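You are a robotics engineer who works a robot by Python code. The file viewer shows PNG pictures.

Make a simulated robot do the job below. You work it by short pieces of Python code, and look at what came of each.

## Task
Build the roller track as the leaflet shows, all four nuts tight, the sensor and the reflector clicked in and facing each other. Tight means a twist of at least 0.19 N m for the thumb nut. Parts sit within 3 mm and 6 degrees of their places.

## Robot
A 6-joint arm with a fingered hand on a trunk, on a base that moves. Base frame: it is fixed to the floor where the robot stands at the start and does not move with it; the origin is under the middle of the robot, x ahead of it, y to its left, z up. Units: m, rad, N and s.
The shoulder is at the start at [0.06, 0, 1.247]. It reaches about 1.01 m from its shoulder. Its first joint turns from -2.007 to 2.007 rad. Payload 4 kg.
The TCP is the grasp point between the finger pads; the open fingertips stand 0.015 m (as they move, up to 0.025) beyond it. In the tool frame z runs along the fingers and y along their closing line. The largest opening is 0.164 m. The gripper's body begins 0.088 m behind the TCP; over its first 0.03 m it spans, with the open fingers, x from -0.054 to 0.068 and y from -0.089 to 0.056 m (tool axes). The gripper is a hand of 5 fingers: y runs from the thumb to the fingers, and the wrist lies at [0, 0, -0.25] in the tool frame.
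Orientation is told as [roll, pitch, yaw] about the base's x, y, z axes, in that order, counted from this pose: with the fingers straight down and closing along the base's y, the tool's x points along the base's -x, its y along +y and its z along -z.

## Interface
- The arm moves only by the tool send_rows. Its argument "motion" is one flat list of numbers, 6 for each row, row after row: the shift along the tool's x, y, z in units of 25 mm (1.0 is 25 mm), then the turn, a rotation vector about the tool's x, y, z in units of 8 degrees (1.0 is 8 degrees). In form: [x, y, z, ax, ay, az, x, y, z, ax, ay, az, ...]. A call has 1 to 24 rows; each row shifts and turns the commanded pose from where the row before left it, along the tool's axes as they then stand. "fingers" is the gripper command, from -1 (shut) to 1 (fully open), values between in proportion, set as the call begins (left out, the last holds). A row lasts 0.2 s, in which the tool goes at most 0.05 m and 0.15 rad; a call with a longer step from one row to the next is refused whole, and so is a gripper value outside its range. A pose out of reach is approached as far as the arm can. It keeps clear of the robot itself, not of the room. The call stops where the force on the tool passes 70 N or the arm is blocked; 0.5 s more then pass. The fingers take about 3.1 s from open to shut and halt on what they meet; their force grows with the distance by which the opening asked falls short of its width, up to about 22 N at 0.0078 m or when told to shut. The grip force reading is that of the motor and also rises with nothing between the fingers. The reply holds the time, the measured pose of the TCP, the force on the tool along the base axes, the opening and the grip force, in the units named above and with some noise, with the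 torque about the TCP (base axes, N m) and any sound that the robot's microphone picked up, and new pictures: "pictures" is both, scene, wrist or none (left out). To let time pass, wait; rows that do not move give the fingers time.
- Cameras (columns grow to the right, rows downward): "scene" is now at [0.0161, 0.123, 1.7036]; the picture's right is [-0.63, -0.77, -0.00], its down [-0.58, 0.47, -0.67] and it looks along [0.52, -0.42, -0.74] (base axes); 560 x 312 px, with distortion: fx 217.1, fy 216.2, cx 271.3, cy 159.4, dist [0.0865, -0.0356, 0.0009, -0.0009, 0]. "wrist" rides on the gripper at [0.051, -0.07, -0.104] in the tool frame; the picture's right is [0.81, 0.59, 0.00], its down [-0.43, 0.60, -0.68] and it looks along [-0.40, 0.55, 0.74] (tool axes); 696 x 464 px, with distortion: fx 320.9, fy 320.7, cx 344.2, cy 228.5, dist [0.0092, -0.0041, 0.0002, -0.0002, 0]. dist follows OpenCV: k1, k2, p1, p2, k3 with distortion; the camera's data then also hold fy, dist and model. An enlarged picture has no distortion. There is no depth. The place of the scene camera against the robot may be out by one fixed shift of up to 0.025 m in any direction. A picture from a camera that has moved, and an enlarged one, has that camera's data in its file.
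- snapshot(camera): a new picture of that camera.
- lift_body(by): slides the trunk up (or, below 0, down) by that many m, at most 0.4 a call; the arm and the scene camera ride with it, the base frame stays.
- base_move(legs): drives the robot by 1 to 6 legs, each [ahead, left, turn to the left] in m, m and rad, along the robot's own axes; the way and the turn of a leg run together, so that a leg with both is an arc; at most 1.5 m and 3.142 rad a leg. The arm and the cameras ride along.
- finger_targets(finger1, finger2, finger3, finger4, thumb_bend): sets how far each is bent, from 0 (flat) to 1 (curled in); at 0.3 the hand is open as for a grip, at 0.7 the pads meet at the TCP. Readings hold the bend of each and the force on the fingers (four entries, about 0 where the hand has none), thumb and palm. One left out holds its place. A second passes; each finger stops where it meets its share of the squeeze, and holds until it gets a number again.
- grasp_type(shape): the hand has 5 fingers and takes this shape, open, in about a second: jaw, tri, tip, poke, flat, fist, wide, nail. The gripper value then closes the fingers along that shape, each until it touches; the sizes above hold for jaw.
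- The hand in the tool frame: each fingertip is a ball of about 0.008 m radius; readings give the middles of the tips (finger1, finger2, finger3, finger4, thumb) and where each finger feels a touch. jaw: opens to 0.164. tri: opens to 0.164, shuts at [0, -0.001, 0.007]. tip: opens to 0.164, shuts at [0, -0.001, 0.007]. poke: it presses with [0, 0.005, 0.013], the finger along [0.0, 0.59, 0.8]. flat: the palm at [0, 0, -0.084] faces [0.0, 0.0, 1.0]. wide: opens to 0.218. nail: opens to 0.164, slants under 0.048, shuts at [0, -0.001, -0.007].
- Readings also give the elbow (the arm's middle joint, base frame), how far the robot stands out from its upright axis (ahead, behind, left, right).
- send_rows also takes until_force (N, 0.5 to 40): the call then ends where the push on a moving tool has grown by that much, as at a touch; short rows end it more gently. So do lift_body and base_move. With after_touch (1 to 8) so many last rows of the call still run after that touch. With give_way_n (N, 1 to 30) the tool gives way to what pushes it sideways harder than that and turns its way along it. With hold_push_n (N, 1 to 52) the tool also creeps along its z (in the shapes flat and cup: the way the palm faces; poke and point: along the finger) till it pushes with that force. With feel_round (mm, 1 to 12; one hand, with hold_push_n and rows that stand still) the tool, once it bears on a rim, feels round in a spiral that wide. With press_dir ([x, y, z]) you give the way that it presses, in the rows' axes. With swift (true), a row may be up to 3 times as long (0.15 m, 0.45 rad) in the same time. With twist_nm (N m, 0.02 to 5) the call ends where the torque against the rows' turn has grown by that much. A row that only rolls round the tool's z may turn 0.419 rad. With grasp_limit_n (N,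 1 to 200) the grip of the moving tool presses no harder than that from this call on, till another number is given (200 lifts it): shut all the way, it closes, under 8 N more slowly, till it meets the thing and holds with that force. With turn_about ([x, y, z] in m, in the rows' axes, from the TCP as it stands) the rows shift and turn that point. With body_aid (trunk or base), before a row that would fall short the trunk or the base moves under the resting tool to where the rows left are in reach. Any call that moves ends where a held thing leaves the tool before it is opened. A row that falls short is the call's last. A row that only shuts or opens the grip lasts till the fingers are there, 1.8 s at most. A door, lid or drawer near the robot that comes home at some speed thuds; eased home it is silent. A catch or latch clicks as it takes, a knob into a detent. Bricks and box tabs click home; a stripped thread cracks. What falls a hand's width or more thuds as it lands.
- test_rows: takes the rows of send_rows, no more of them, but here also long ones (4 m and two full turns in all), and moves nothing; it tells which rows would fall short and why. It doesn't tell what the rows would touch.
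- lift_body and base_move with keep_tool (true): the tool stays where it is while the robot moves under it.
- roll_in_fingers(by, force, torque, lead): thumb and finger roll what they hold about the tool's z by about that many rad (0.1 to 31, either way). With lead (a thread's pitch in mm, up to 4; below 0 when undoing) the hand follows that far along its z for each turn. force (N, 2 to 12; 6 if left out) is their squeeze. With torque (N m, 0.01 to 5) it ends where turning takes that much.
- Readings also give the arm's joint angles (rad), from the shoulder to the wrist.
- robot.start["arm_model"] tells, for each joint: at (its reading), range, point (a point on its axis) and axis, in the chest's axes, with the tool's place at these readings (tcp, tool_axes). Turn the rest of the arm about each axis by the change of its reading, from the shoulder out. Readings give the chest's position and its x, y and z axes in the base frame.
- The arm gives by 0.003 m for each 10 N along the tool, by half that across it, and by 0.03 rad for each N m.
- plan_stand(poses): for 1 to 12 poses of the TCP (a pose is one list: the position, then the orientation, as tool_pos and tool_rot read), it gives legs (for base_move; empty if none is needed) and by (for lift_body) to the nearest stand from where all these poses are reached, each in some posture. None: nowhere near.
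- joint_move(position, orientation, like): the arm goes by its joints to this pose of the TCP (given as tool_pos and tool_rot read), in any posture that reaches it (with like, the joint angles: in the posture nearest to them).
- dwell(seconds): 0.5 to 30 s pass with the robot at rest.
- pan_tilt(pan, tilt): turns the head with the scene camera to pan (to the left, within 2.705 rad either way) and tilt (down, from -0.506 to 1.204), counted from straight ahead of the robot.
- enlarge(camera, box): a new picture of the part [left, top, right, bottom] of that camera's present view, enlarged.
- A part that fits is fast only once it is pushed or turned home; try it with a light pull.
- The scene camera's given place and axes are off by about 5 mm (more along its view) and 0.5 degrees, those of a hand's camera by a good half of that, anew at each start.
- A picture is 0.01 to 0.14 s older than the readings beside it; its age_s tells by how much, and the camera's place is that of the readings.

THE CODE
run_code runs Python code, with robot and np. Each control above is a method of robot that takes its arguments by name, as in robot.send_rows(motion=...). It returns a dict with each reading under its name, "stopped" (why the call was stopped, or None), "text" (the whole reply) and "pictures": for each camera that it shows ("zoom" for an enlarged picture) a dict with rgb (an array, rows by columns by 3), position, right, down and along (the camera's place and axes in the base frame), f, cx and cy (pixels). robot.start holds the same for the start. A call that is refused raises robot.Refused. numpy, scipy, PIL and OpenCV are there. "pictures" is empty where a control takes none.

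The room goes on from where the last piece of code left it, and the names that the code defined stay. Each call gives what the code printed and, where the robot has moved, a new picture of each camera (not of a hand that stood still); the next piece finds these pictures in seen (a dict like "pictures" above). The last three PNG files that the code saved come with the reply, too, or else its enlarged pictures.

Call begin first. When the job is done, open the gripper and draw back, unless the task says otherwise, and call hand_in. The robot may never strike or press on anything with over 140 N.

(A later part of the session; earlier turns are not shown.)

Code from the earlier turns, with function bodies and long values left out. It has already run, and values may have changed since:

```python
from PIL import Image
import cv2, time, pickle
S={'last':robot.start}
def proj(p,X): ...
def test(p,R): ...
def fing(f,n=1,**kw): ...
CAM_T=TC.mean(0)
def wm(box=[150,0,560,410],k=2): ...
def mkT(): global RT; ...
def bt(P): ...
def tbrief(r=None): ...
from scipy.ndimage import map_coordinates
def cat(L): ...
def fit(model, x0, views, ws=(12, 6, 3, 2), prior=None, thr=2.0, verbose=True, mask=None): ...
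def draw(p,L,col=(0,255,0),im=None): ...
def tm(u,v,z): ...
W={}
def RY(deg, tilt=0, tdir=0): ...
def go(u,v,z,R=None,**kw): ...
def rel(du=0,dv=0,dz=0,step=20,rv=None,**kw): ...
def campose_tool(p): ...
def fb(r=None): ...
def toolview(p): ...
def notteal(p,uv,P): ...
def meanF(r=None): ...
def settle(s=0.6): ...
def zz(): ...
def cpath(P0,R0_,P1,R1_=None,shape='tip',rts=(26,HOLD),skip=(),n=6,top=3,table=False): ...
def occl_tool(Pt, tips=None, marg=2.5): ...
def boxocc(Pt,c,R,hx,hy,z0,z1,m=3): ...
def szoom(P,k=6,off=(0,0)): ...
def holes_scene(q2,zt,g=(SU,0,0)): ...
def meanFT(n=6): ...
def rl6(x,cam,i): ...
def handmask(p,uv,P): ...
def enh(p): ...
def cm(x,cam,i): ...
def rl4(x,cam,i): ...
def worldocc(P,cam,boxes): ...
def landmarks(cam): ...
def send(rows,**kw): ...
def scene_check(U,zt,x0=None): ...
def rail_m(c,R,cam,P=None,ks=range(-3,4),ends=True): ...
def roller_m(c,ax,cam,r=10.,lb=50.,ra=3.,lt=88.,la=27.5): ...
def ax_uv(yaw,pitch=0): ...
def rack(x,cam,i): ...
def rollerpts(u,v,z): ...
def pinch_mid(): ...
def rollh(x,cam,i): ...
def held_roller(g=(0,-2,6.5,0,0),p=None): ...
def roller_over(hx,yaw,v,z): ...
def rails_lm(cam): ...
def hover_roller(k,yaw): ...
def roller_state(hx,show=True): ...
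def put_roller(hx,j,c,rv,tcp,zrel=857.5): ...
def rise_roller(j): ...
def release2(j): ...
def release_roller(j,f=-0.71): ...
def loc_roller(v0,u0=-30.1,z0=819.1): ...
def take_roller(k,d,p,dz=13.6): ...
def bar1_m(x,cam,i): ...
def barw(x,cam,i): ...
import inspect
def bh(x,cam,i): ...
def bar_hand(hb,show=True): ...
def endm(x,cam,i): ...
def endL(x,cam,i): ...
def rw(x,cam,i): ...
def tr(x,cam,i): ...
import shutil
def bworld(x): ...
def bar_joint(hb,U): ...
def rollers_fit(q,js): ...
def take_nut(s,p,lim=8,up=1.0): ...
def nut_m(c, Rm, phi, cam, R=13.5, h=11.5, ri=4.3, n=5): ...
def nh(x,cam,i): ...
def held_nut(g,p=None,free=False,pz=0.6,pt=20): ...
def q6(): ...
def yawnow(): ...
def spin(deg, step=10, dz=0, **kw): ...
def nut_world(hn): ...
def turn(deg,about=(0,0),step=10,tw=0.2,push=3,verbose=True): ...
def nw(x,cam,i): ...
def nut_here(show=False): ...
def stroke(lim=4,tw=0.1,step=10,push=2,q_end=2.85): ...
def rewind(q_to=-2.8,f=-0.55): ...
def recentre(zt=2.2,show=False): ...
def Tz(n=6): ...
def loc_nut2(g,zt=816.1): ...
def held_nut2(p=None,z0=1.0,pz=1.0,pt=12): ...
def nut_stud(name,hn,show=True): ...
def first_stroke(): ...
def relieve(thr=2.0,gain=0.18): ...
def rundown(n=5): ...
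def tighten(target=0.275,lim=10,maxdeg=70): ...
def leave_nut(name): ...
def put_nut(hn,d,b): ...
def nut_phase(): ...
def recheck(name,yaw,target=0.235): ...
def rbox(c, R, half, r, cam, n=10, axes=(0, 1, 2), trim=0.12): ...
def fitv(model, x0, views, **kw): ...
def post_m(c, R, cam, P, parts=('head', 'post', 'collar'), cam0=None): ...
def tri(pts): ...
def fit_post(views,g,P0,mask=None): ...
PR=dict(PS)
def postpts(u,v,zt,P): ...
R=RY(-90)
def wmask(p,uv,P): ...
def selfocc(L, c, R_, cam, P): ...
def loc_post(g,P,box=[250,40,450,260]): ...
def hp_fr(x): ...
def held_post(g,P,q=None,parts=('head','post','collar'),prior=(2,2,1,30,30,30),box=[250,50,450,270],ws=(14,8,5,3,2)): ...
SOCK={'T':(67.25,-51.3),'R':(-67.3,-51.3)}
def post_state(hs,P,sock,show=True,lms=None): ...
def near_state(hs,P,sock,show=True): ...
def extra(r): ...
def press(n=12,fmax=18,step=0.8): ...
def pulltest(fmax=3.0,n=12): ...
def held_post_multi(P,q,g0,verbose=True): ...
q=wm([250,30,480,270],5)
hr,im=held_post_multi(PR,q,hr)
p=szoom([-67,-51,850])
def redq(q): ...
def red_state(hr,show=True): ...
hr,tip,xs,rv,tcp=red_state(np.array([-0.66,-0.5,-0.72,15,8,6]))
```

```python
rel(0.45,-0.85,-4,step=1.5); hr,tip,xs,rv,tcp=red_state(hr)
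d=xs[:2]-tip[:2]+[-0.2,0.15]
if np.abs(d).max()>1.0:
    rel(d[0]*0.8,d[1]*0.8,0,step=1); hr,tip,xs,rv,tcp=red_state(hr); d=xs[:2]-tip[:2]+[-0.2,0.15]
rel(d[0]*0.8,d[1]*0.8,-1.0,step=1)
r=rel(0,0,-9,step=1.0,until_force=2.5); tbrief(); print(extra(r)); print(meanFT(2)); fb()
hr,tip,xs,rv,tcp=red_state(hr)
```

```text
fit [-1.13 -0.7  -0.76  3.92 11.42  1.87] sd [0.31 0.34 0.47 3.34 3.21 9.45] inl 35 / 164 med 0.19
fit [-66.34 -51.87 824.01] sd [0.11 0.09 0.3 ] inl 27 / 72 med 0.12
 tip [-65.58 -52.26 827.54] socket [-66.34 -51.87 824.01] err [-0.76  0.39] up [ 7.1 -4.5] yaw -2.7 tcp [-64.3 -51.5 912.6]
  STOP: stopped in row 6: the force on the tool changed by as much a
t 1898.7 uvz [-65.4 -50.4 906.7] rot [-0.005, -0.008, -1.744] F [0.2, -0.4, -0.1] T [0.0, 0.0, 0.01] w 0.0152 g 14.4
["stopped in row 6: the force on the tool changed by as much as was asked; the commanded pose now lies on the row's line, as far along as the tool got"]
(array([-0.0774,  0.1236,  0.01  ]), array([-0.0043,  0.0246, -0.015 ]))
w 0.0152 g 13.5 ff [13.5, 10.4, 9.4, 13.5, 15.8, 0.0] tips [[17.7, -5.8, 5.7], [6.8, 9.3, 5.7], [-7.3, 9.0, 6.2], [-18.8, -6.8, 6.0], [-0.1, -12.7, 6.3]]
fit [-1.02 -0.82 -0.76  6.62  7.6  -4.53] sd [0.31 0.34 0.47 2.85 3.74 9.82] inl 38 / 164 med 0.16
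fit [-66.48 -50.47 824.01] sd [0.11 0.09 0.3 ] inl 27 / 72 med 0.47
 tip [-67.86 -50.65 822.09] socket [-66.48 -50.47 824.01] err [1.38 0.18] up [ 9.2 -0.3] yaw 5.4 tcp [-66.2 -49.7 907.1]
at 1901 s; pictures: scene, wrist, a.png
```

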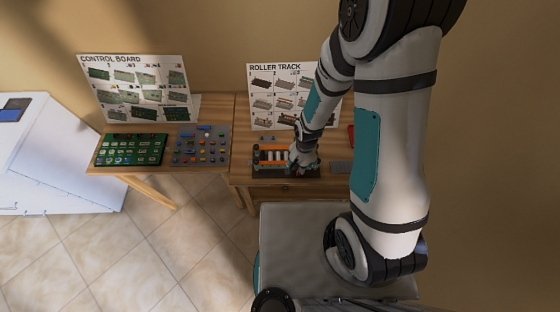

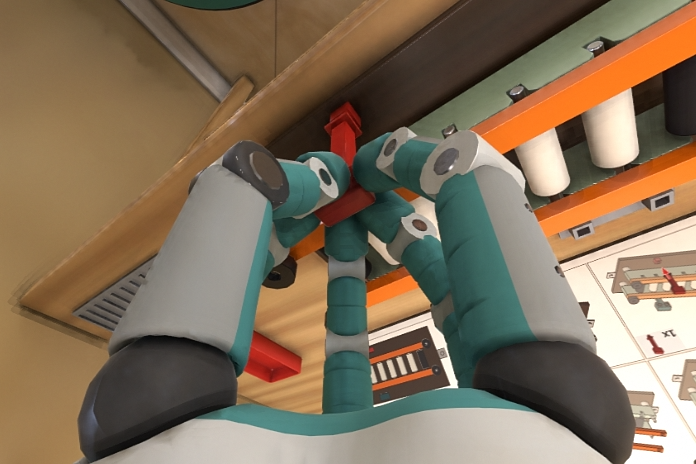

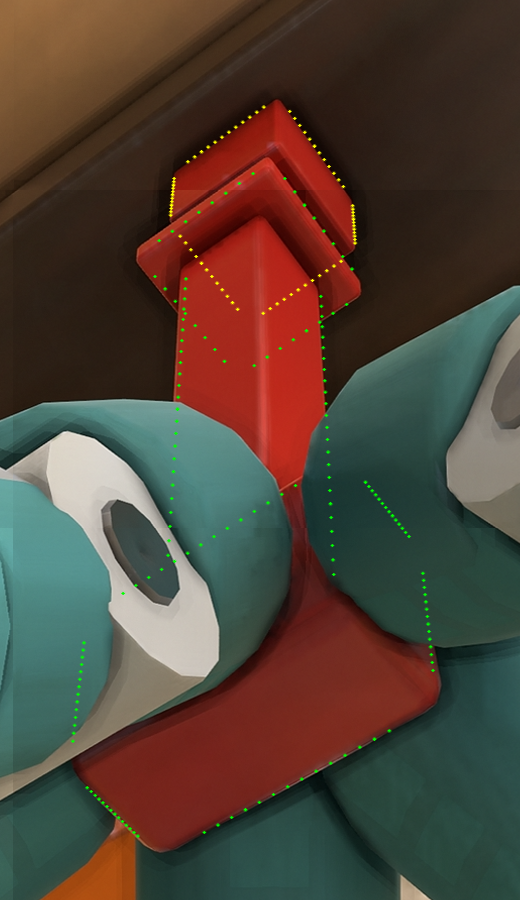

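```python
from scipy.ndimage import distance_transform_edt as edt
from scipy.optimize import least_squares
def hull_mask(q,pts,dil):
    uv=proj(q,np.array(pts)); M=np.zeros(q['rgb'].shape[:2],np.uint8); cv2.fillConvexPoly(M,cv2.convexHull(uv.round().astype(np.int32)),1)
    return cv2.dilate(M,np.ones((2*dil+1,2*dil+1),np.uint8))>0
def corners(c,R_,half): return [c+R_@(np.array(half)*[a,b,d])/1000 for a in(1,-1) for b in(1,-1) for d in(1,-1)]
def red_state(hr,show=True):
    settle(0.8); q=wm([280,60,420,250],6); im=q['rgb'].astype(np.float32); red=(im[...,0]-1.5*im[...,1])>22
    red=cv2.morphologyEx(red.astype(np.uint8),cv2.MORPH_CLOSE,np.ones((5,5),np.uint8))>0
    D=np.where(red,-edt(red)+0.5,edt(~red)-0.5); t,Rq=campose_tool(q); cam=np.array(q['position']); P=PR
    def parts(x):
        c,Rh=hp_fr(x[:6]); c=t+Rq@c; Rh=Rq@Rh; f=lambda z: c+Rh[:,2]*z/1000
        return dict(head=(f(-10.05),Rh,(P['hd']/2,P['hw']/2,10.05),2.0),post=(f(-46.4),Rh,(5,5,26.4),0.8),collar=(f(-73.8),Rh,(8,8,1),0.4),sock=(tm(x[6],x[7],x[8]-6.45),RT,(7.05,7.05,6.45),0.4))
    x0=np.r_[hr,SOCK['R'],824.]; x=x0.copy(); sig=np.array([1,1,0.4,30,30,25,3,3,0.3])
    for it,fs in enumerate((8,5,3,1.5,1.5)):
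        B=parts(x); HM={k:hull_mask(q,corners(*b[:3]),12 if it<2 else 7) for k,b in B.items()}
        pts=lambda x: {k:cat(rbox(*b,cam,40,trim=0.04))[0] for k,b in parts(x).items()}
        P0=pts(x); sel={}
        for k,Pp in P0.items():
            uv=proj(q,Pp); ui=np.clip(uv.round().astype(int),0,[red.shape[1]-1,red.shape[0]-1]); ok=np.ones(len(Pp),bool)
            for k2 in B:
                if k2!=k: ok&=~HM[k2][ui[:,1],ui[:,0]]
            ok&=(uv[:,1]>850) if k=='head' else (uv[:,1]<540)
            sel[k]=ok
        def res(x):
            Pn=pts(x); out=[]
            for k in Pn:
                if len(Pn[k])!=len(sel[k]): Pn[k]=P0[k]
                uv=proj(q,Pn[k][sel[k]]); d=map_coordinates(D,[uv[:,1],uv[:,0]],order=1,mode='nearest'); out.append(np.sign(d)*np.sqrt(np.log1p((d/fs)**2))*fs*0.4)
            return np.r_[np.concatenate(out),(x-x0)/sig]
        x=least_squares(res,x,diff_step=None,x_scale=sig,method='lm').x
    r_=res(x)[:-9]/0.4; hr=x[:6]; c,Rh=hp_fr(hr); Rw=RT.T@Rq@Rh; top=bt(t+Rq@c)*1000; up=Rw[:,2]; tip=top-up*84.3; xs=x[6:]
    yaw=np.arctan2(Rw[1,0],Rw[0,0]); yaw=(yaw+np.pi/2)%np.pi-np.pi/2
    print(np.round(hr,2),'n',{k:int(v.sum()) for k,v in sel.items()},'med',round(float(np.median(np.abs(r_))),2))
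    print(' tip',np.round(tip,2),'socket',np.round(xs,2),'err',np.round(xs[:2]-tip[:2],2),'up',np.round(up[:2]*1000,1),'yaw',round(yaw*1000,1),'tcp',np.round(bt(t)*1000,1))
    if show:
        o=q['rgb'].copy()
        for k,Pp in pts(x).items():
            for a in proj(q,Pp[sel[k]]): cv2.circle(o,(int(round(a[0])),int(round(a[1]))),1,(255,255,0) if k=='sock' else (0,255,0),-1)
        Image.fromarray(o[150:1050,130:650]).save('a.png')
    return hr,tip,xs,np.r_[np.cross(up,[0,0,1.])[:2],-yaw],bt(t)*1000
h2,tip,xs,rv,tcp=red_state(hr); shutil.copy('a.png','b.png')
rel(0,0,3.0,step=1)
hr,tip,xs,rv,tcp=red_state(h2)
```

```text
[ -0.57  -1.23  -1.37   1.26  -2.98 -33.26] n {'head': 98, 'post': 16, 'collar': 113, 'sock': 160} med 0.79
 tip [-67.82 -50.98 824.2 ] socket [-66.61 -50.34 824.29] err [1.21 0.64] up [ 3.9 10.3] yaw 34.2 tcp [-66.3 -49.6 907.1]
[ -0.26  -1.6   -1.89   0.32  -4.55 -37.34] n {'head': 98, 'post': 18, 'collar': 121, 'sock': 166} med 0.79
 tip [-66.3  -50.65 827.18] socket [-65.6  -49.99 824.25] err [0.7  0.66] up [ 2.6 10.6] yaw 36.9 tcp [-64.5 -49.5 909.6]
at 1903 s; pictures: scene, wrist, b.png, a.png
```

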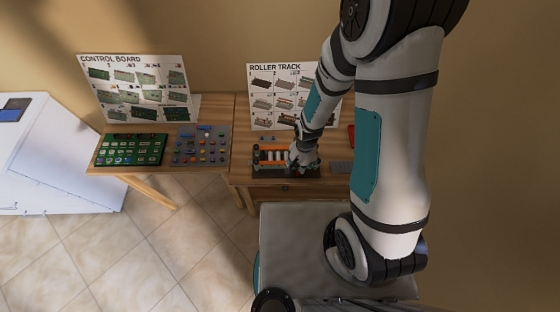

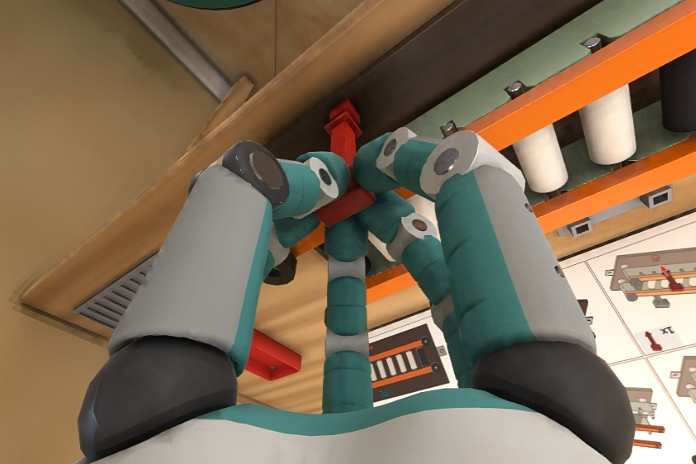

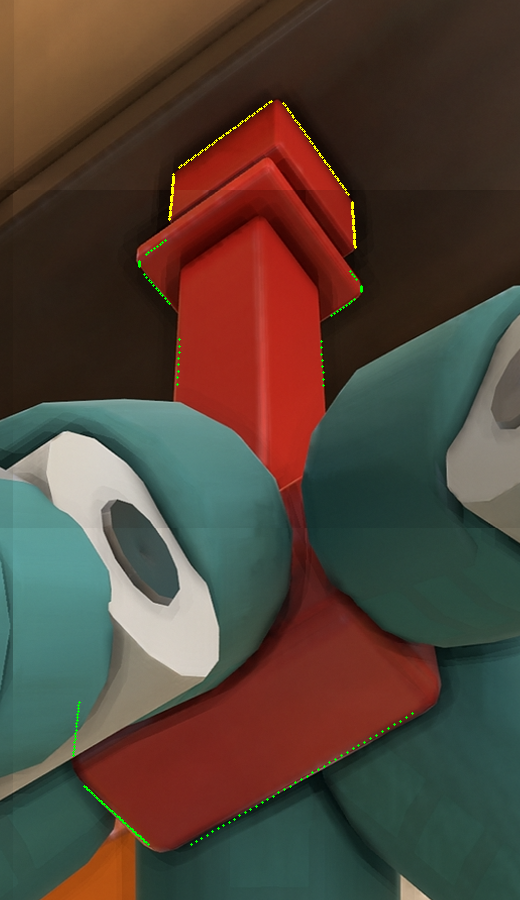

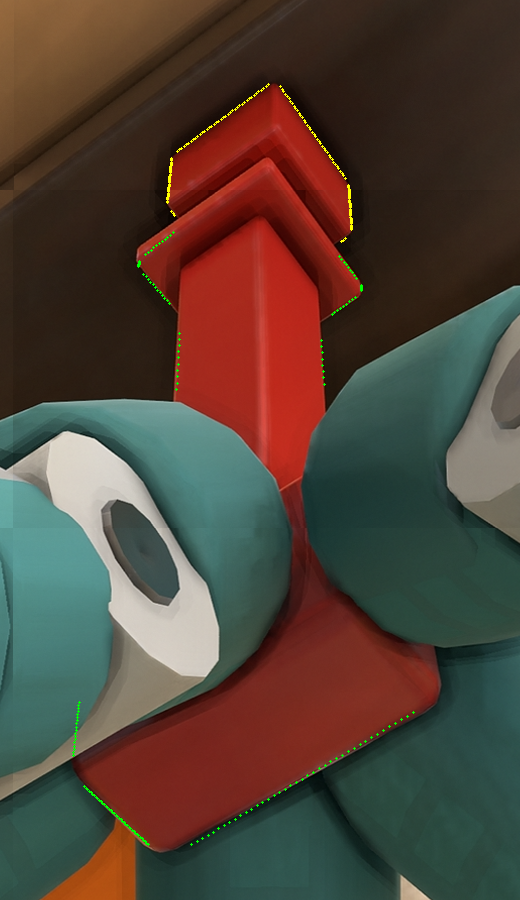

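```python
src=inspect.getsource(red_state).replace("collar=(f(-73.8),Rh,(8,8,1),0.4)","collar=(f(-73.6),Rh,(8,8,1.6),0.4)").replace("ok&=(uv[:,1]>850) if k=='head'","ok&=((uv[:,1]>850)&((uv[:,1]>930)|(uv[:,0]>300))) if k=='head'").replace("[1,1,0.4,30,30,25,3,3,0.3]","[1,1,0.25,30,30,12,3,3,0.3]")
exec(src)
g=np.array([-0.8,-0.8,-0.8,3,0,-5.])
hr,tip,xs,rv,tcp=red_state(g)
for k in range(3):
    d=xs[:2]-tip[:2]
    if np.linalg.norm(d)<0.5: break
    rel(d[0]*0.85,d[1]*0.85,0,step=1); hr,tip,xs,rv,tcp=red_state(g)
```

```text
[-0.85 -1.12 -1.07  8.95  2.11 -9.5 ] n {'head': 80, 'post': 18, 'collar': 118, 'sock': 162} med 0.74
 tip [-66.37 -50.56 826.26] socket [-65.65 -50.04 824.28] err [0.72 0.52] up [11.4  4.1] yaw 9.4 tcp [-64.3 -49.4 909.5]
[ -0.79  -1.14  -1.07  20.87   8.28 -11.32] n {'head': 80, 'post': 20, 'collar': 115, 'sock': 160} med 0.76
 tip [-67.4  -49.97 826.28] socket [-65.64 -50.03 824.29] err [ 1.76 -0.05] up [23.3 -2. ] yaw 11.2 tcp [-64.3 -49.4 909.5]
[-0.81 -1.14 -1.05 21.88  9.6  -7.72] n {'head': 80, 'post': 20, 'collar': 116, 'sock': 159} med 0.66
 tip [-67.45 -50.6  826.25] socket [-67.13 -51.61 824.24] err [ 0.32 -1.01] up [25.2 -2.6] yaw 6.0 tcp [-64.2 -50.  909.5]
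[ -0.79  -1.15  -1.07  20.93   8.48 -10.88] n {'head': 80, 'post': 20, 'collar': 122, 'sock': 167} med 0.79
 tip [-66.77 -52.37 827.36] socket [-67.35 -52.5  824.31] err [-0.58 -0.14] up [24.2  0.2] yaw 9.9 tcp [-63.6 -51.6 910.6]
at 1908 s; pictures: scene, wrist, a.png
```

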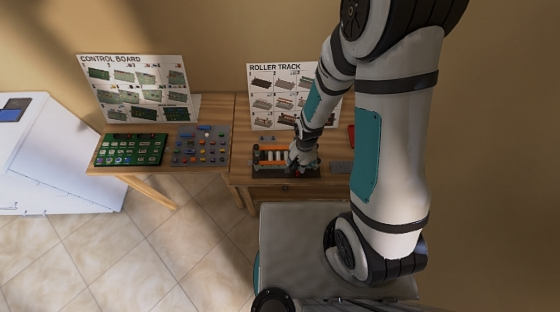

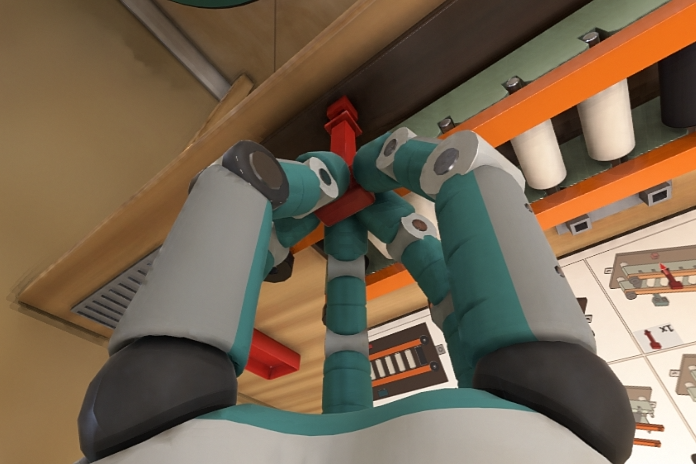

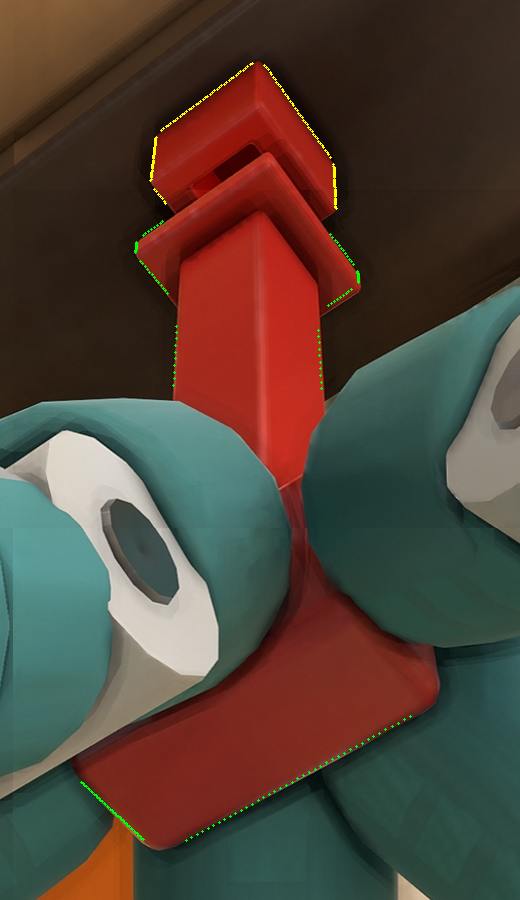

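```python
rel(-0.6,0.1,-1.2,step=1); hr,tip,xs,rv,tcp=red_state(g,show=False)
r=rel(0,0,-9,step=1.0,until_force=2.5); tbrief(); print(extra(r)); print(meanFT(2)); fb()
hr,tip,xs,rv,tcp=red_state(g)
```

```text
[-0.72 -1.2  -1.17  8.13  1.92 -6.51] n {'head': 80, 'post': 18, 'collar': 119, 'sock': 165} med 0.75
 tip [-64.67 -51.19 825.93] socket [-64.88 -50.71 824.33] err [-0.22  0.48] up [11.6  5. ] yaw 5.9 tcp [-62.5 -50.1 909. ]
t 1911.6 uvz [-65.  -51.  899.3] rot [-0.002, -0.005, -1.743] F [0.5, 0.7, -0.3] T [-0.01, 0.03, 0.01] w 0.0155 g 14.0
[]
(array([-0.0536,  0.1328, -0.285 ]), array([-0.0024, -0.0156,  0.01  ]))
w 0.0155 g 14.1 ff [13.3, 11.6, 9.2, 13.6, 17.1, 0.1] tips [[17.7, -5.8, 5.7], [6.8, 9.3, 5.7], [-7.3, 9.0, 6.2], [-18.8, -6.8, 6.0], [-0.1, -12.7, 6.3]]
[-0.68 -1.23 -1.12  6.19  0.31 -5.66] n {'head': 80, 'post': 18, 'collar': 102, 'sock': 140} med 0.78
 tip [-65.11 -52.27 816.73] socket [-65.4  -51.53 824.26] err [-0.29  0.75] up [9.  6.5] yaw 5.5 tcp [-63.1 -51.1 899.9]
at 1913 s; pictures: scene, wrist, a.png
```

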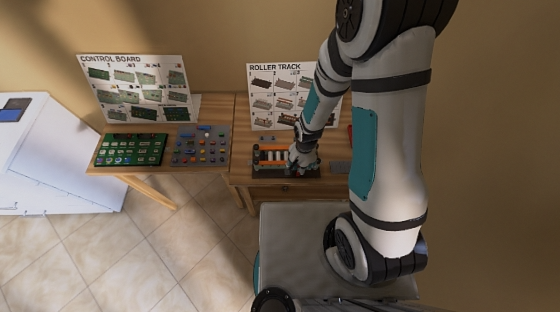

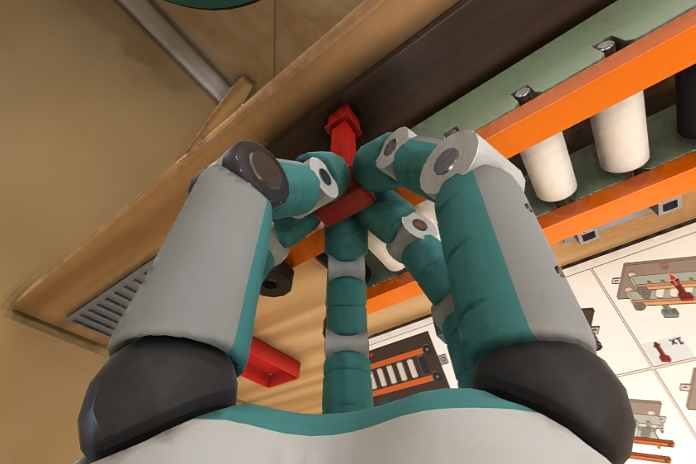

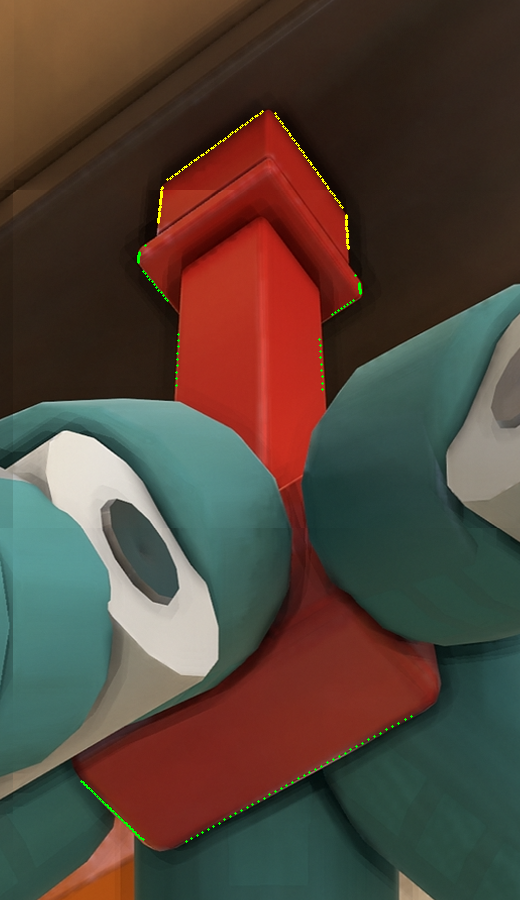

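```python
rel(-0.6,0,0,step=1)
def press(n=14,fmax=9,step=0.8):
    snap=False
    for k in range(n):
        r=rel(0,0,-step,step=step); e=extra(r); r=settle(0.5); e+=extra(r); F=meanF(); print(round(zz(),1),np.round(F,1),r['wrist_torque'],e)
        snap|=any('snap' in l or 'click' in l for l in e)
        if F[2]>fmax-(3 if snap else 0): break
    return snap
snap=press(); print(snap)
if snap: print(pulltest(2.5))
```

```text
899.2 [ 0.3  0.5 -0.3] [-0.01, -0.04, 0.01] []
898.0 [ 0.7  0.4 -0.1] [0.0, -0.04, 0.0] []
896.9 [ 0.4 -0.   0.5] [0.0, 0.0, -0.02] []
  >> heard: snap
896.5 [ 1.1 -2.9  3.1] [0.0, -0.02, 0.01] ['heard: snap']
896.2 [ 0.7 -1.3  2.9] [-0.01, -0.04, 0.0] []
896.2 [ 1.2 -1.3  2.3] [0.01, 0.0, -0.03] []
896.1 [ 0.1 -0.9  5.1] [0.03, 0.01, 0.01] []
896.1 [ 0.6 -0.3  5.5] [0.0, 0.02, 0.01] []
895.9 [ 1.  -2.9  8.3] [0.01, 0.03, 0.01] []
True
896.0 [ 0.4 -1.4  5.8] []
896.0 [ 0.4 -0.6  5.7] []
895.9 [ 0.1 -0.5  6.1] []
896.0 [ 1.9 -1.2  2.3] []
896.0 [ 0.9 -0.2  2.9] []
895.9 [ 0.8 -0.6  2.4] []
896.1 [ 1.  -0.4 -0.1] []
896.3 [ 0.8 -0.  -3.4] []
True
at 1935 s; pictures: scene, wrist
```

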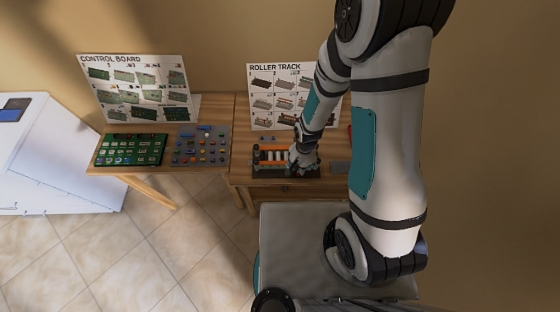

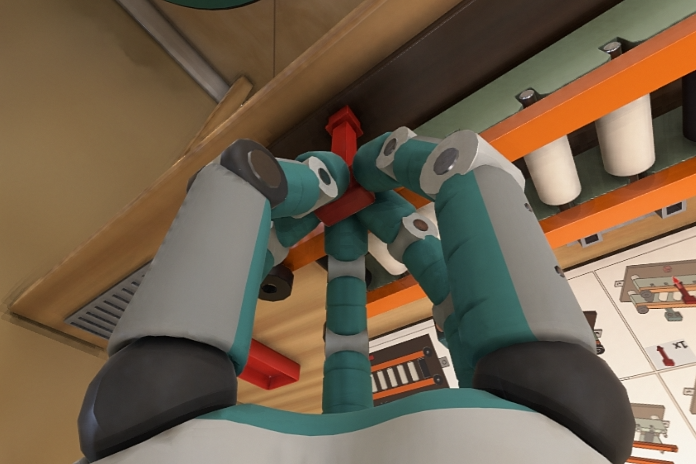

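```python
r=rel(0,0,-1.0,step=0.7); print(extra(r)); settle(0.5); print(meanF())
r=fing(-0.55); print(extra(r)); fb(); settle(0.5); print(meanF())
r=rel(0,0,26,step=4,until_force=3); print(extra(r)); settle(0.6)
x,q,im=loc_post((-67.3,-51.3,898),PR); Image.fromarray(im).save('c.png')
W['reflector']=postpts(-67.3,-51.3,898.5,PR)
go(-60,-51,950,R,step=0.012); print(cpath((-60,-51,950),R,(40,-300,960),shape='jaw',rts=(26,)))
go(40,-300,960,R,step=0.02); settle(0.8)
p=szoom([0,0,860]); Image.fromarray(cv2.resize(p['rgb'],None,fx=2.7,fy=2.7,interpolation=cv2.INTER_CUBIC)).save('a.png')
p=szoom([205,-110,850]); Image.fromarray(cv2.resize(p['rgb'],None,fx=2.7,fy=2.7,interpolation=cv2.INTER_CUBIC)).save('b.png')
```

```text
[]
[ 0.3002  0.3162 -0.92  ]
[]
w 0.0384 g 0.0 ff [0.1, 0.0, 0.0, 0.0, 0.0, 0.0] tips [[25.8, -8.2, 6.7], [16.1, 21.9, 7.0], [-15.8, 19.9, 6.1], [-25.5, -9.0, 6.9], [0.2, -26.6, 6.0]]
[0.071  0.4082 0.11  ]
[]
fit [-66.44 -51.9  897.94   3.04] sd [0.2  0.15 0.39 9.18] inl 51 / 164 med 0.3
 tcp [-64.25 -51.43 921.4 ]
[(37.4, 'reflector', 'f4.2'), (48.5, 'nutFR', 'f4.2'), (53.1, 'studFR', 'f4.2')]
Traceback (most recent call last):
  File "code226", line 8, in <module>
    p=szoom([0,0,860]); Image.fromarray(cv2.resize(p['rgb'],None,fx=2.7,fy=2.7,interpolation=cv2.INTER_CUBIC)).save('a.png')
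  File "code69", line 8, in szoom
    ps=snap('scene'); uv=proj(ps,tm(*P))[0]+off; w,h=560/k/2,312/k/2
TypeError: 'bool' object is not callable
at 1946 s; pictures: scene, wrist, c.png
```

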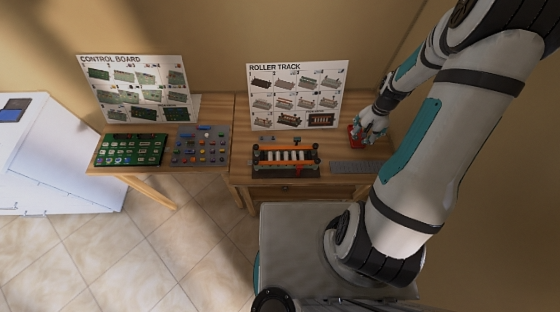

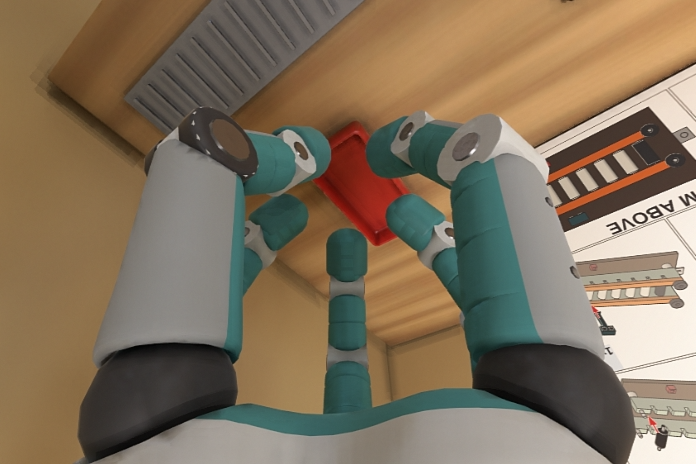

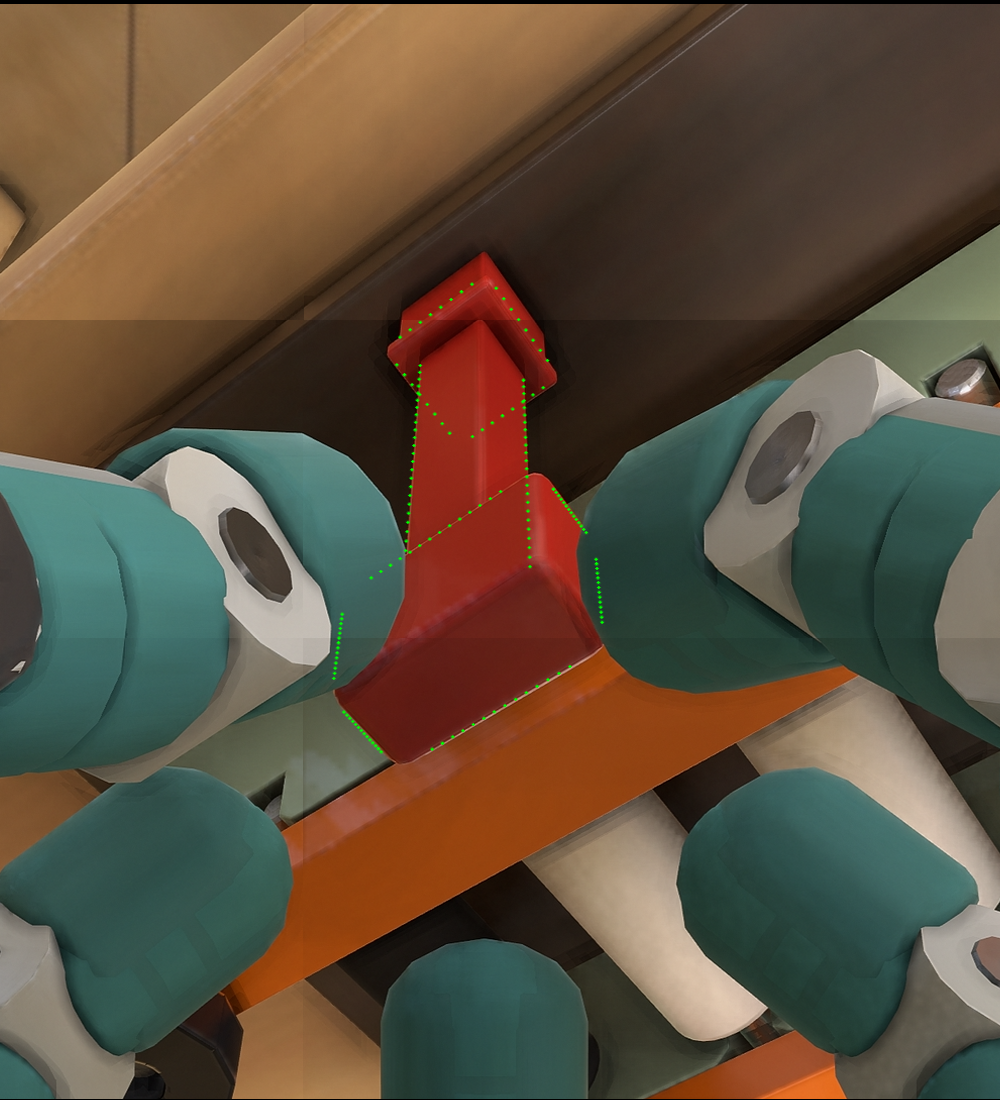

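```python
def snap(c): return robot.snapshot(camera=c)['pictures'][c]
p=szoom([0,0,860]); Image.fromarray(cv2.resize(p['rgb'],None,fx=2.7,fy=2.7,interpolation=cv2.INTER_CUBIC)).save('a.png')
p=szoom([205,-90,850]); Image.fromarray(cv2.resize(p['rgb'],None,fx=2.7,fy=2.7,interpolation=cv2.INTER_CUBIC)).save('b.png')
# side view from the right end with the wrist camera
Rv=RY(36); print(cpath((40,-300,960),R,(0,-215,935),Rv,shape='jaw',rts=(60,)))
go(10,-240,960,Rv,step=0.02); fing(0.35); go(0,-215,935,Rv,step=0.012); settle(0.8)
q=wm([200,130,500,410],4); Image.fromarray(q['rgb'][::-1,::-1].copy()).save('c.png')
```

```text
[(42.2, 'nutFR', 'f3.2'), (42.5, 'nutBR', 'f3.2'), (51.4, 'studBR', 'f3.2')]
at 1953 s; pictures: scene, wrist, a.png, b.png, c.png
```

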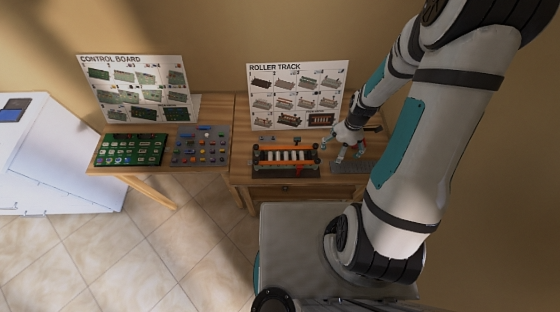

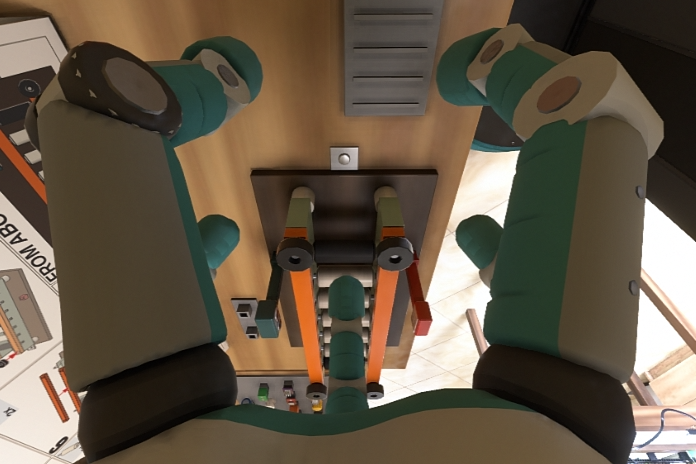

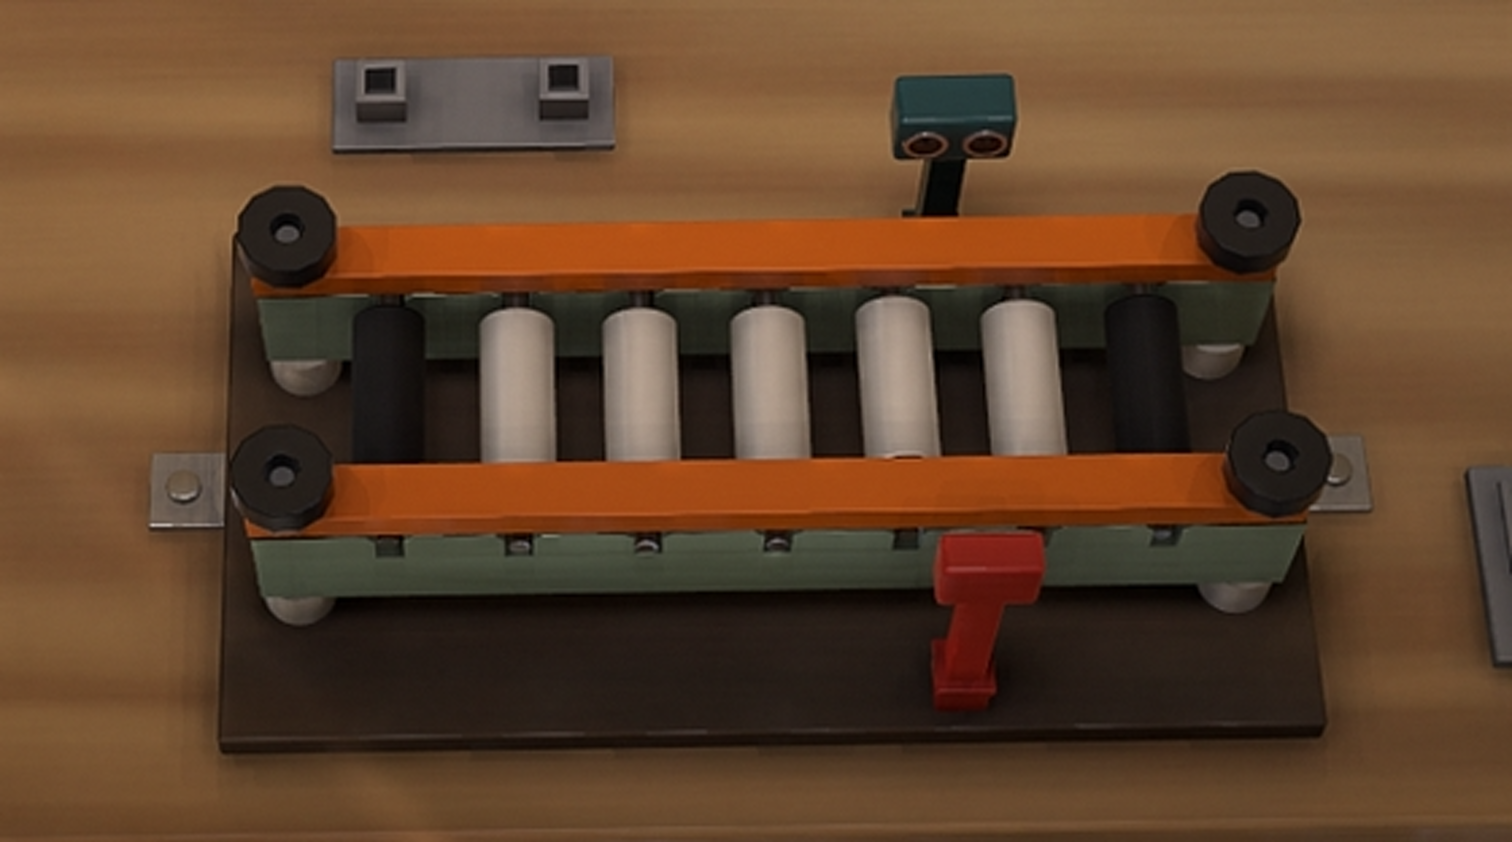

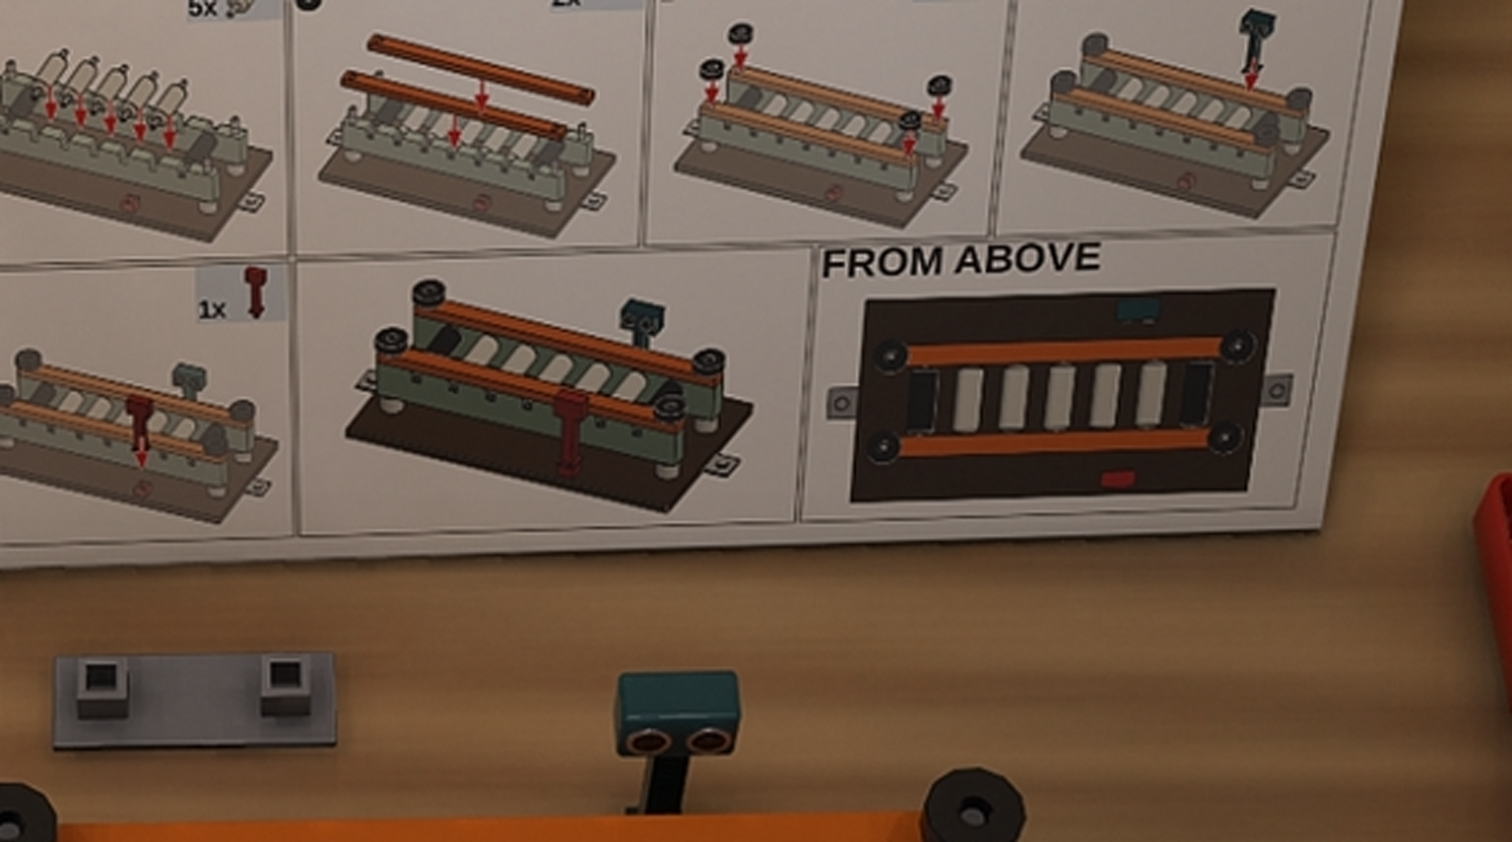

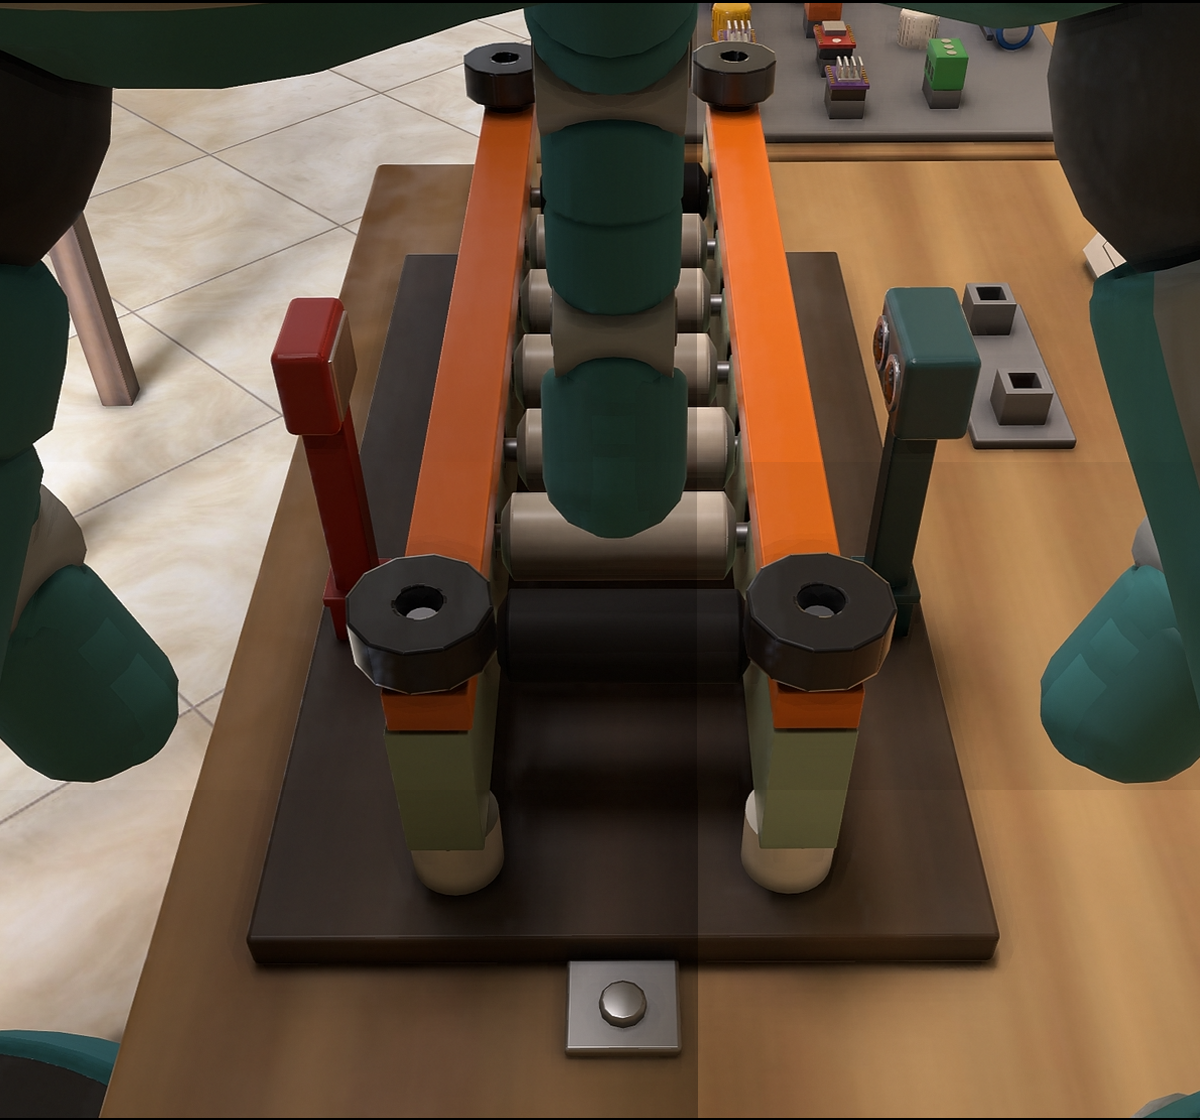

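```python
go(0,-220,990,Rv,step=0.015); print(test(tm(-10,-270,1030),RY(0))[:80])
go(-10,-270,1030,RY(0),step=0.02); r=fing(1.0,grasp_limit_n=200); r=settle(1.5); tbrief(); print(extra(r))
p=szoom([0,0,860]); Image.fromarray(cv2.resize(p['rgb'],None,fx=2.4,fy=2.4,interpolation=cv2.INTER_CUBIC)).save('a.png')
```

```text
every row is in reach
fingertips at the last pose, as now bent (base frame): [[0
t 1959.6 uvz [ -10.5 -269.6 1030.9] rot [-0.002, 0.005, -0.178] F [-0.8, -0.2, 0.4] T [-0.02, 0.02, 0.04] w 0.1644 g 0.0
[]
at 1960 s; pictures: scene, wrist, a.png
```

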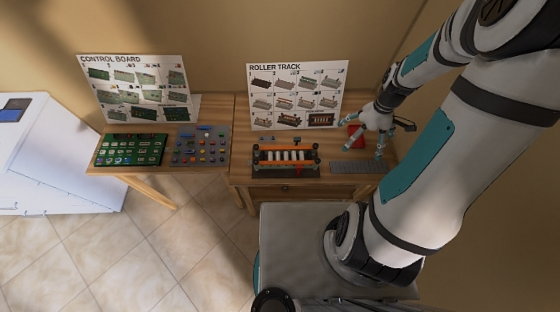

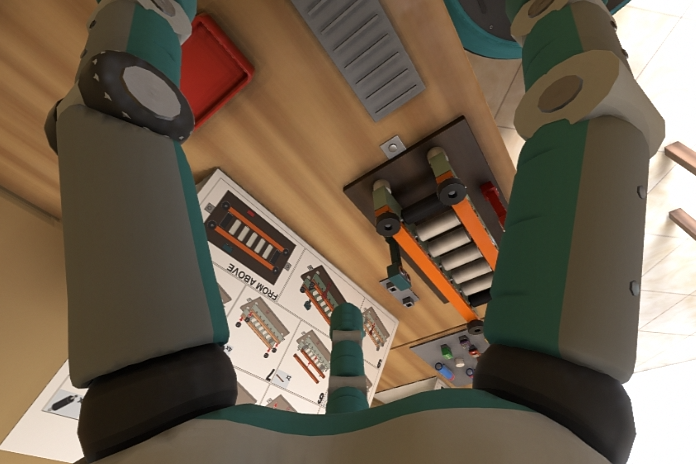

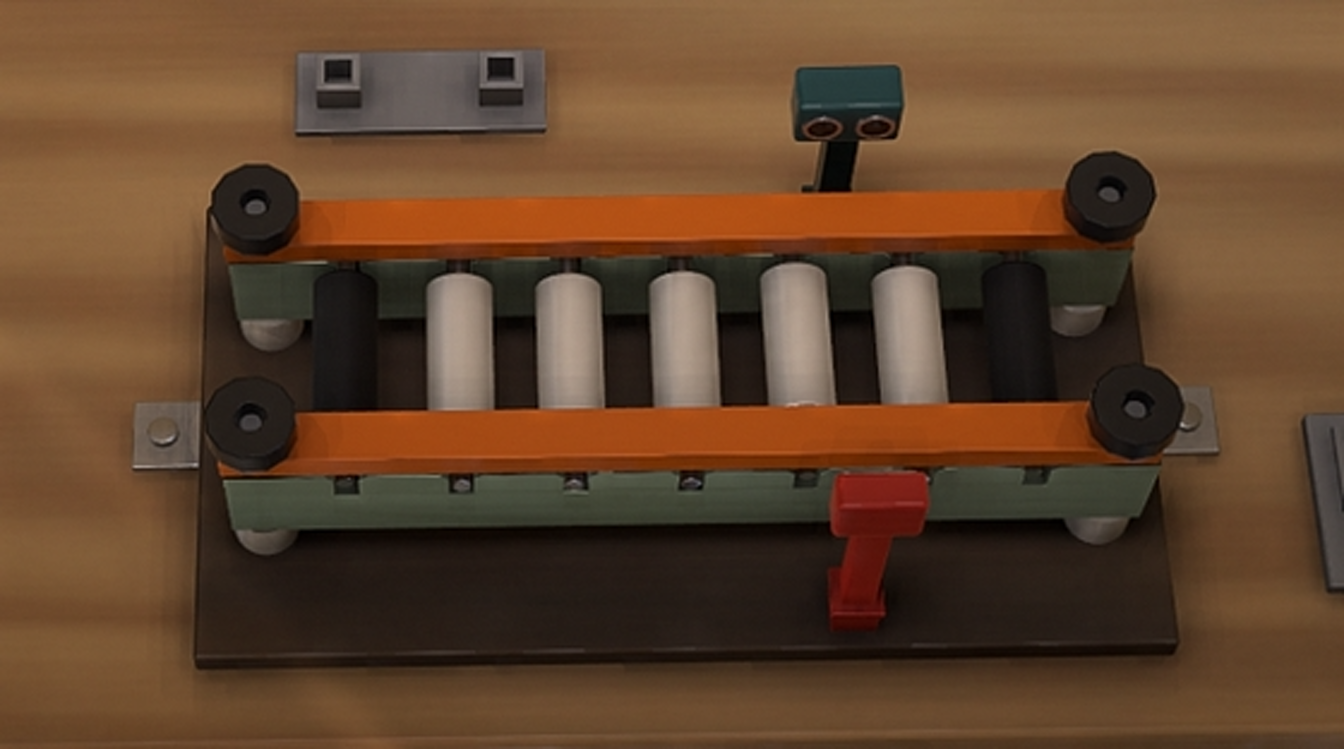

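Request:
hand_in()

```text
Handed in.
```

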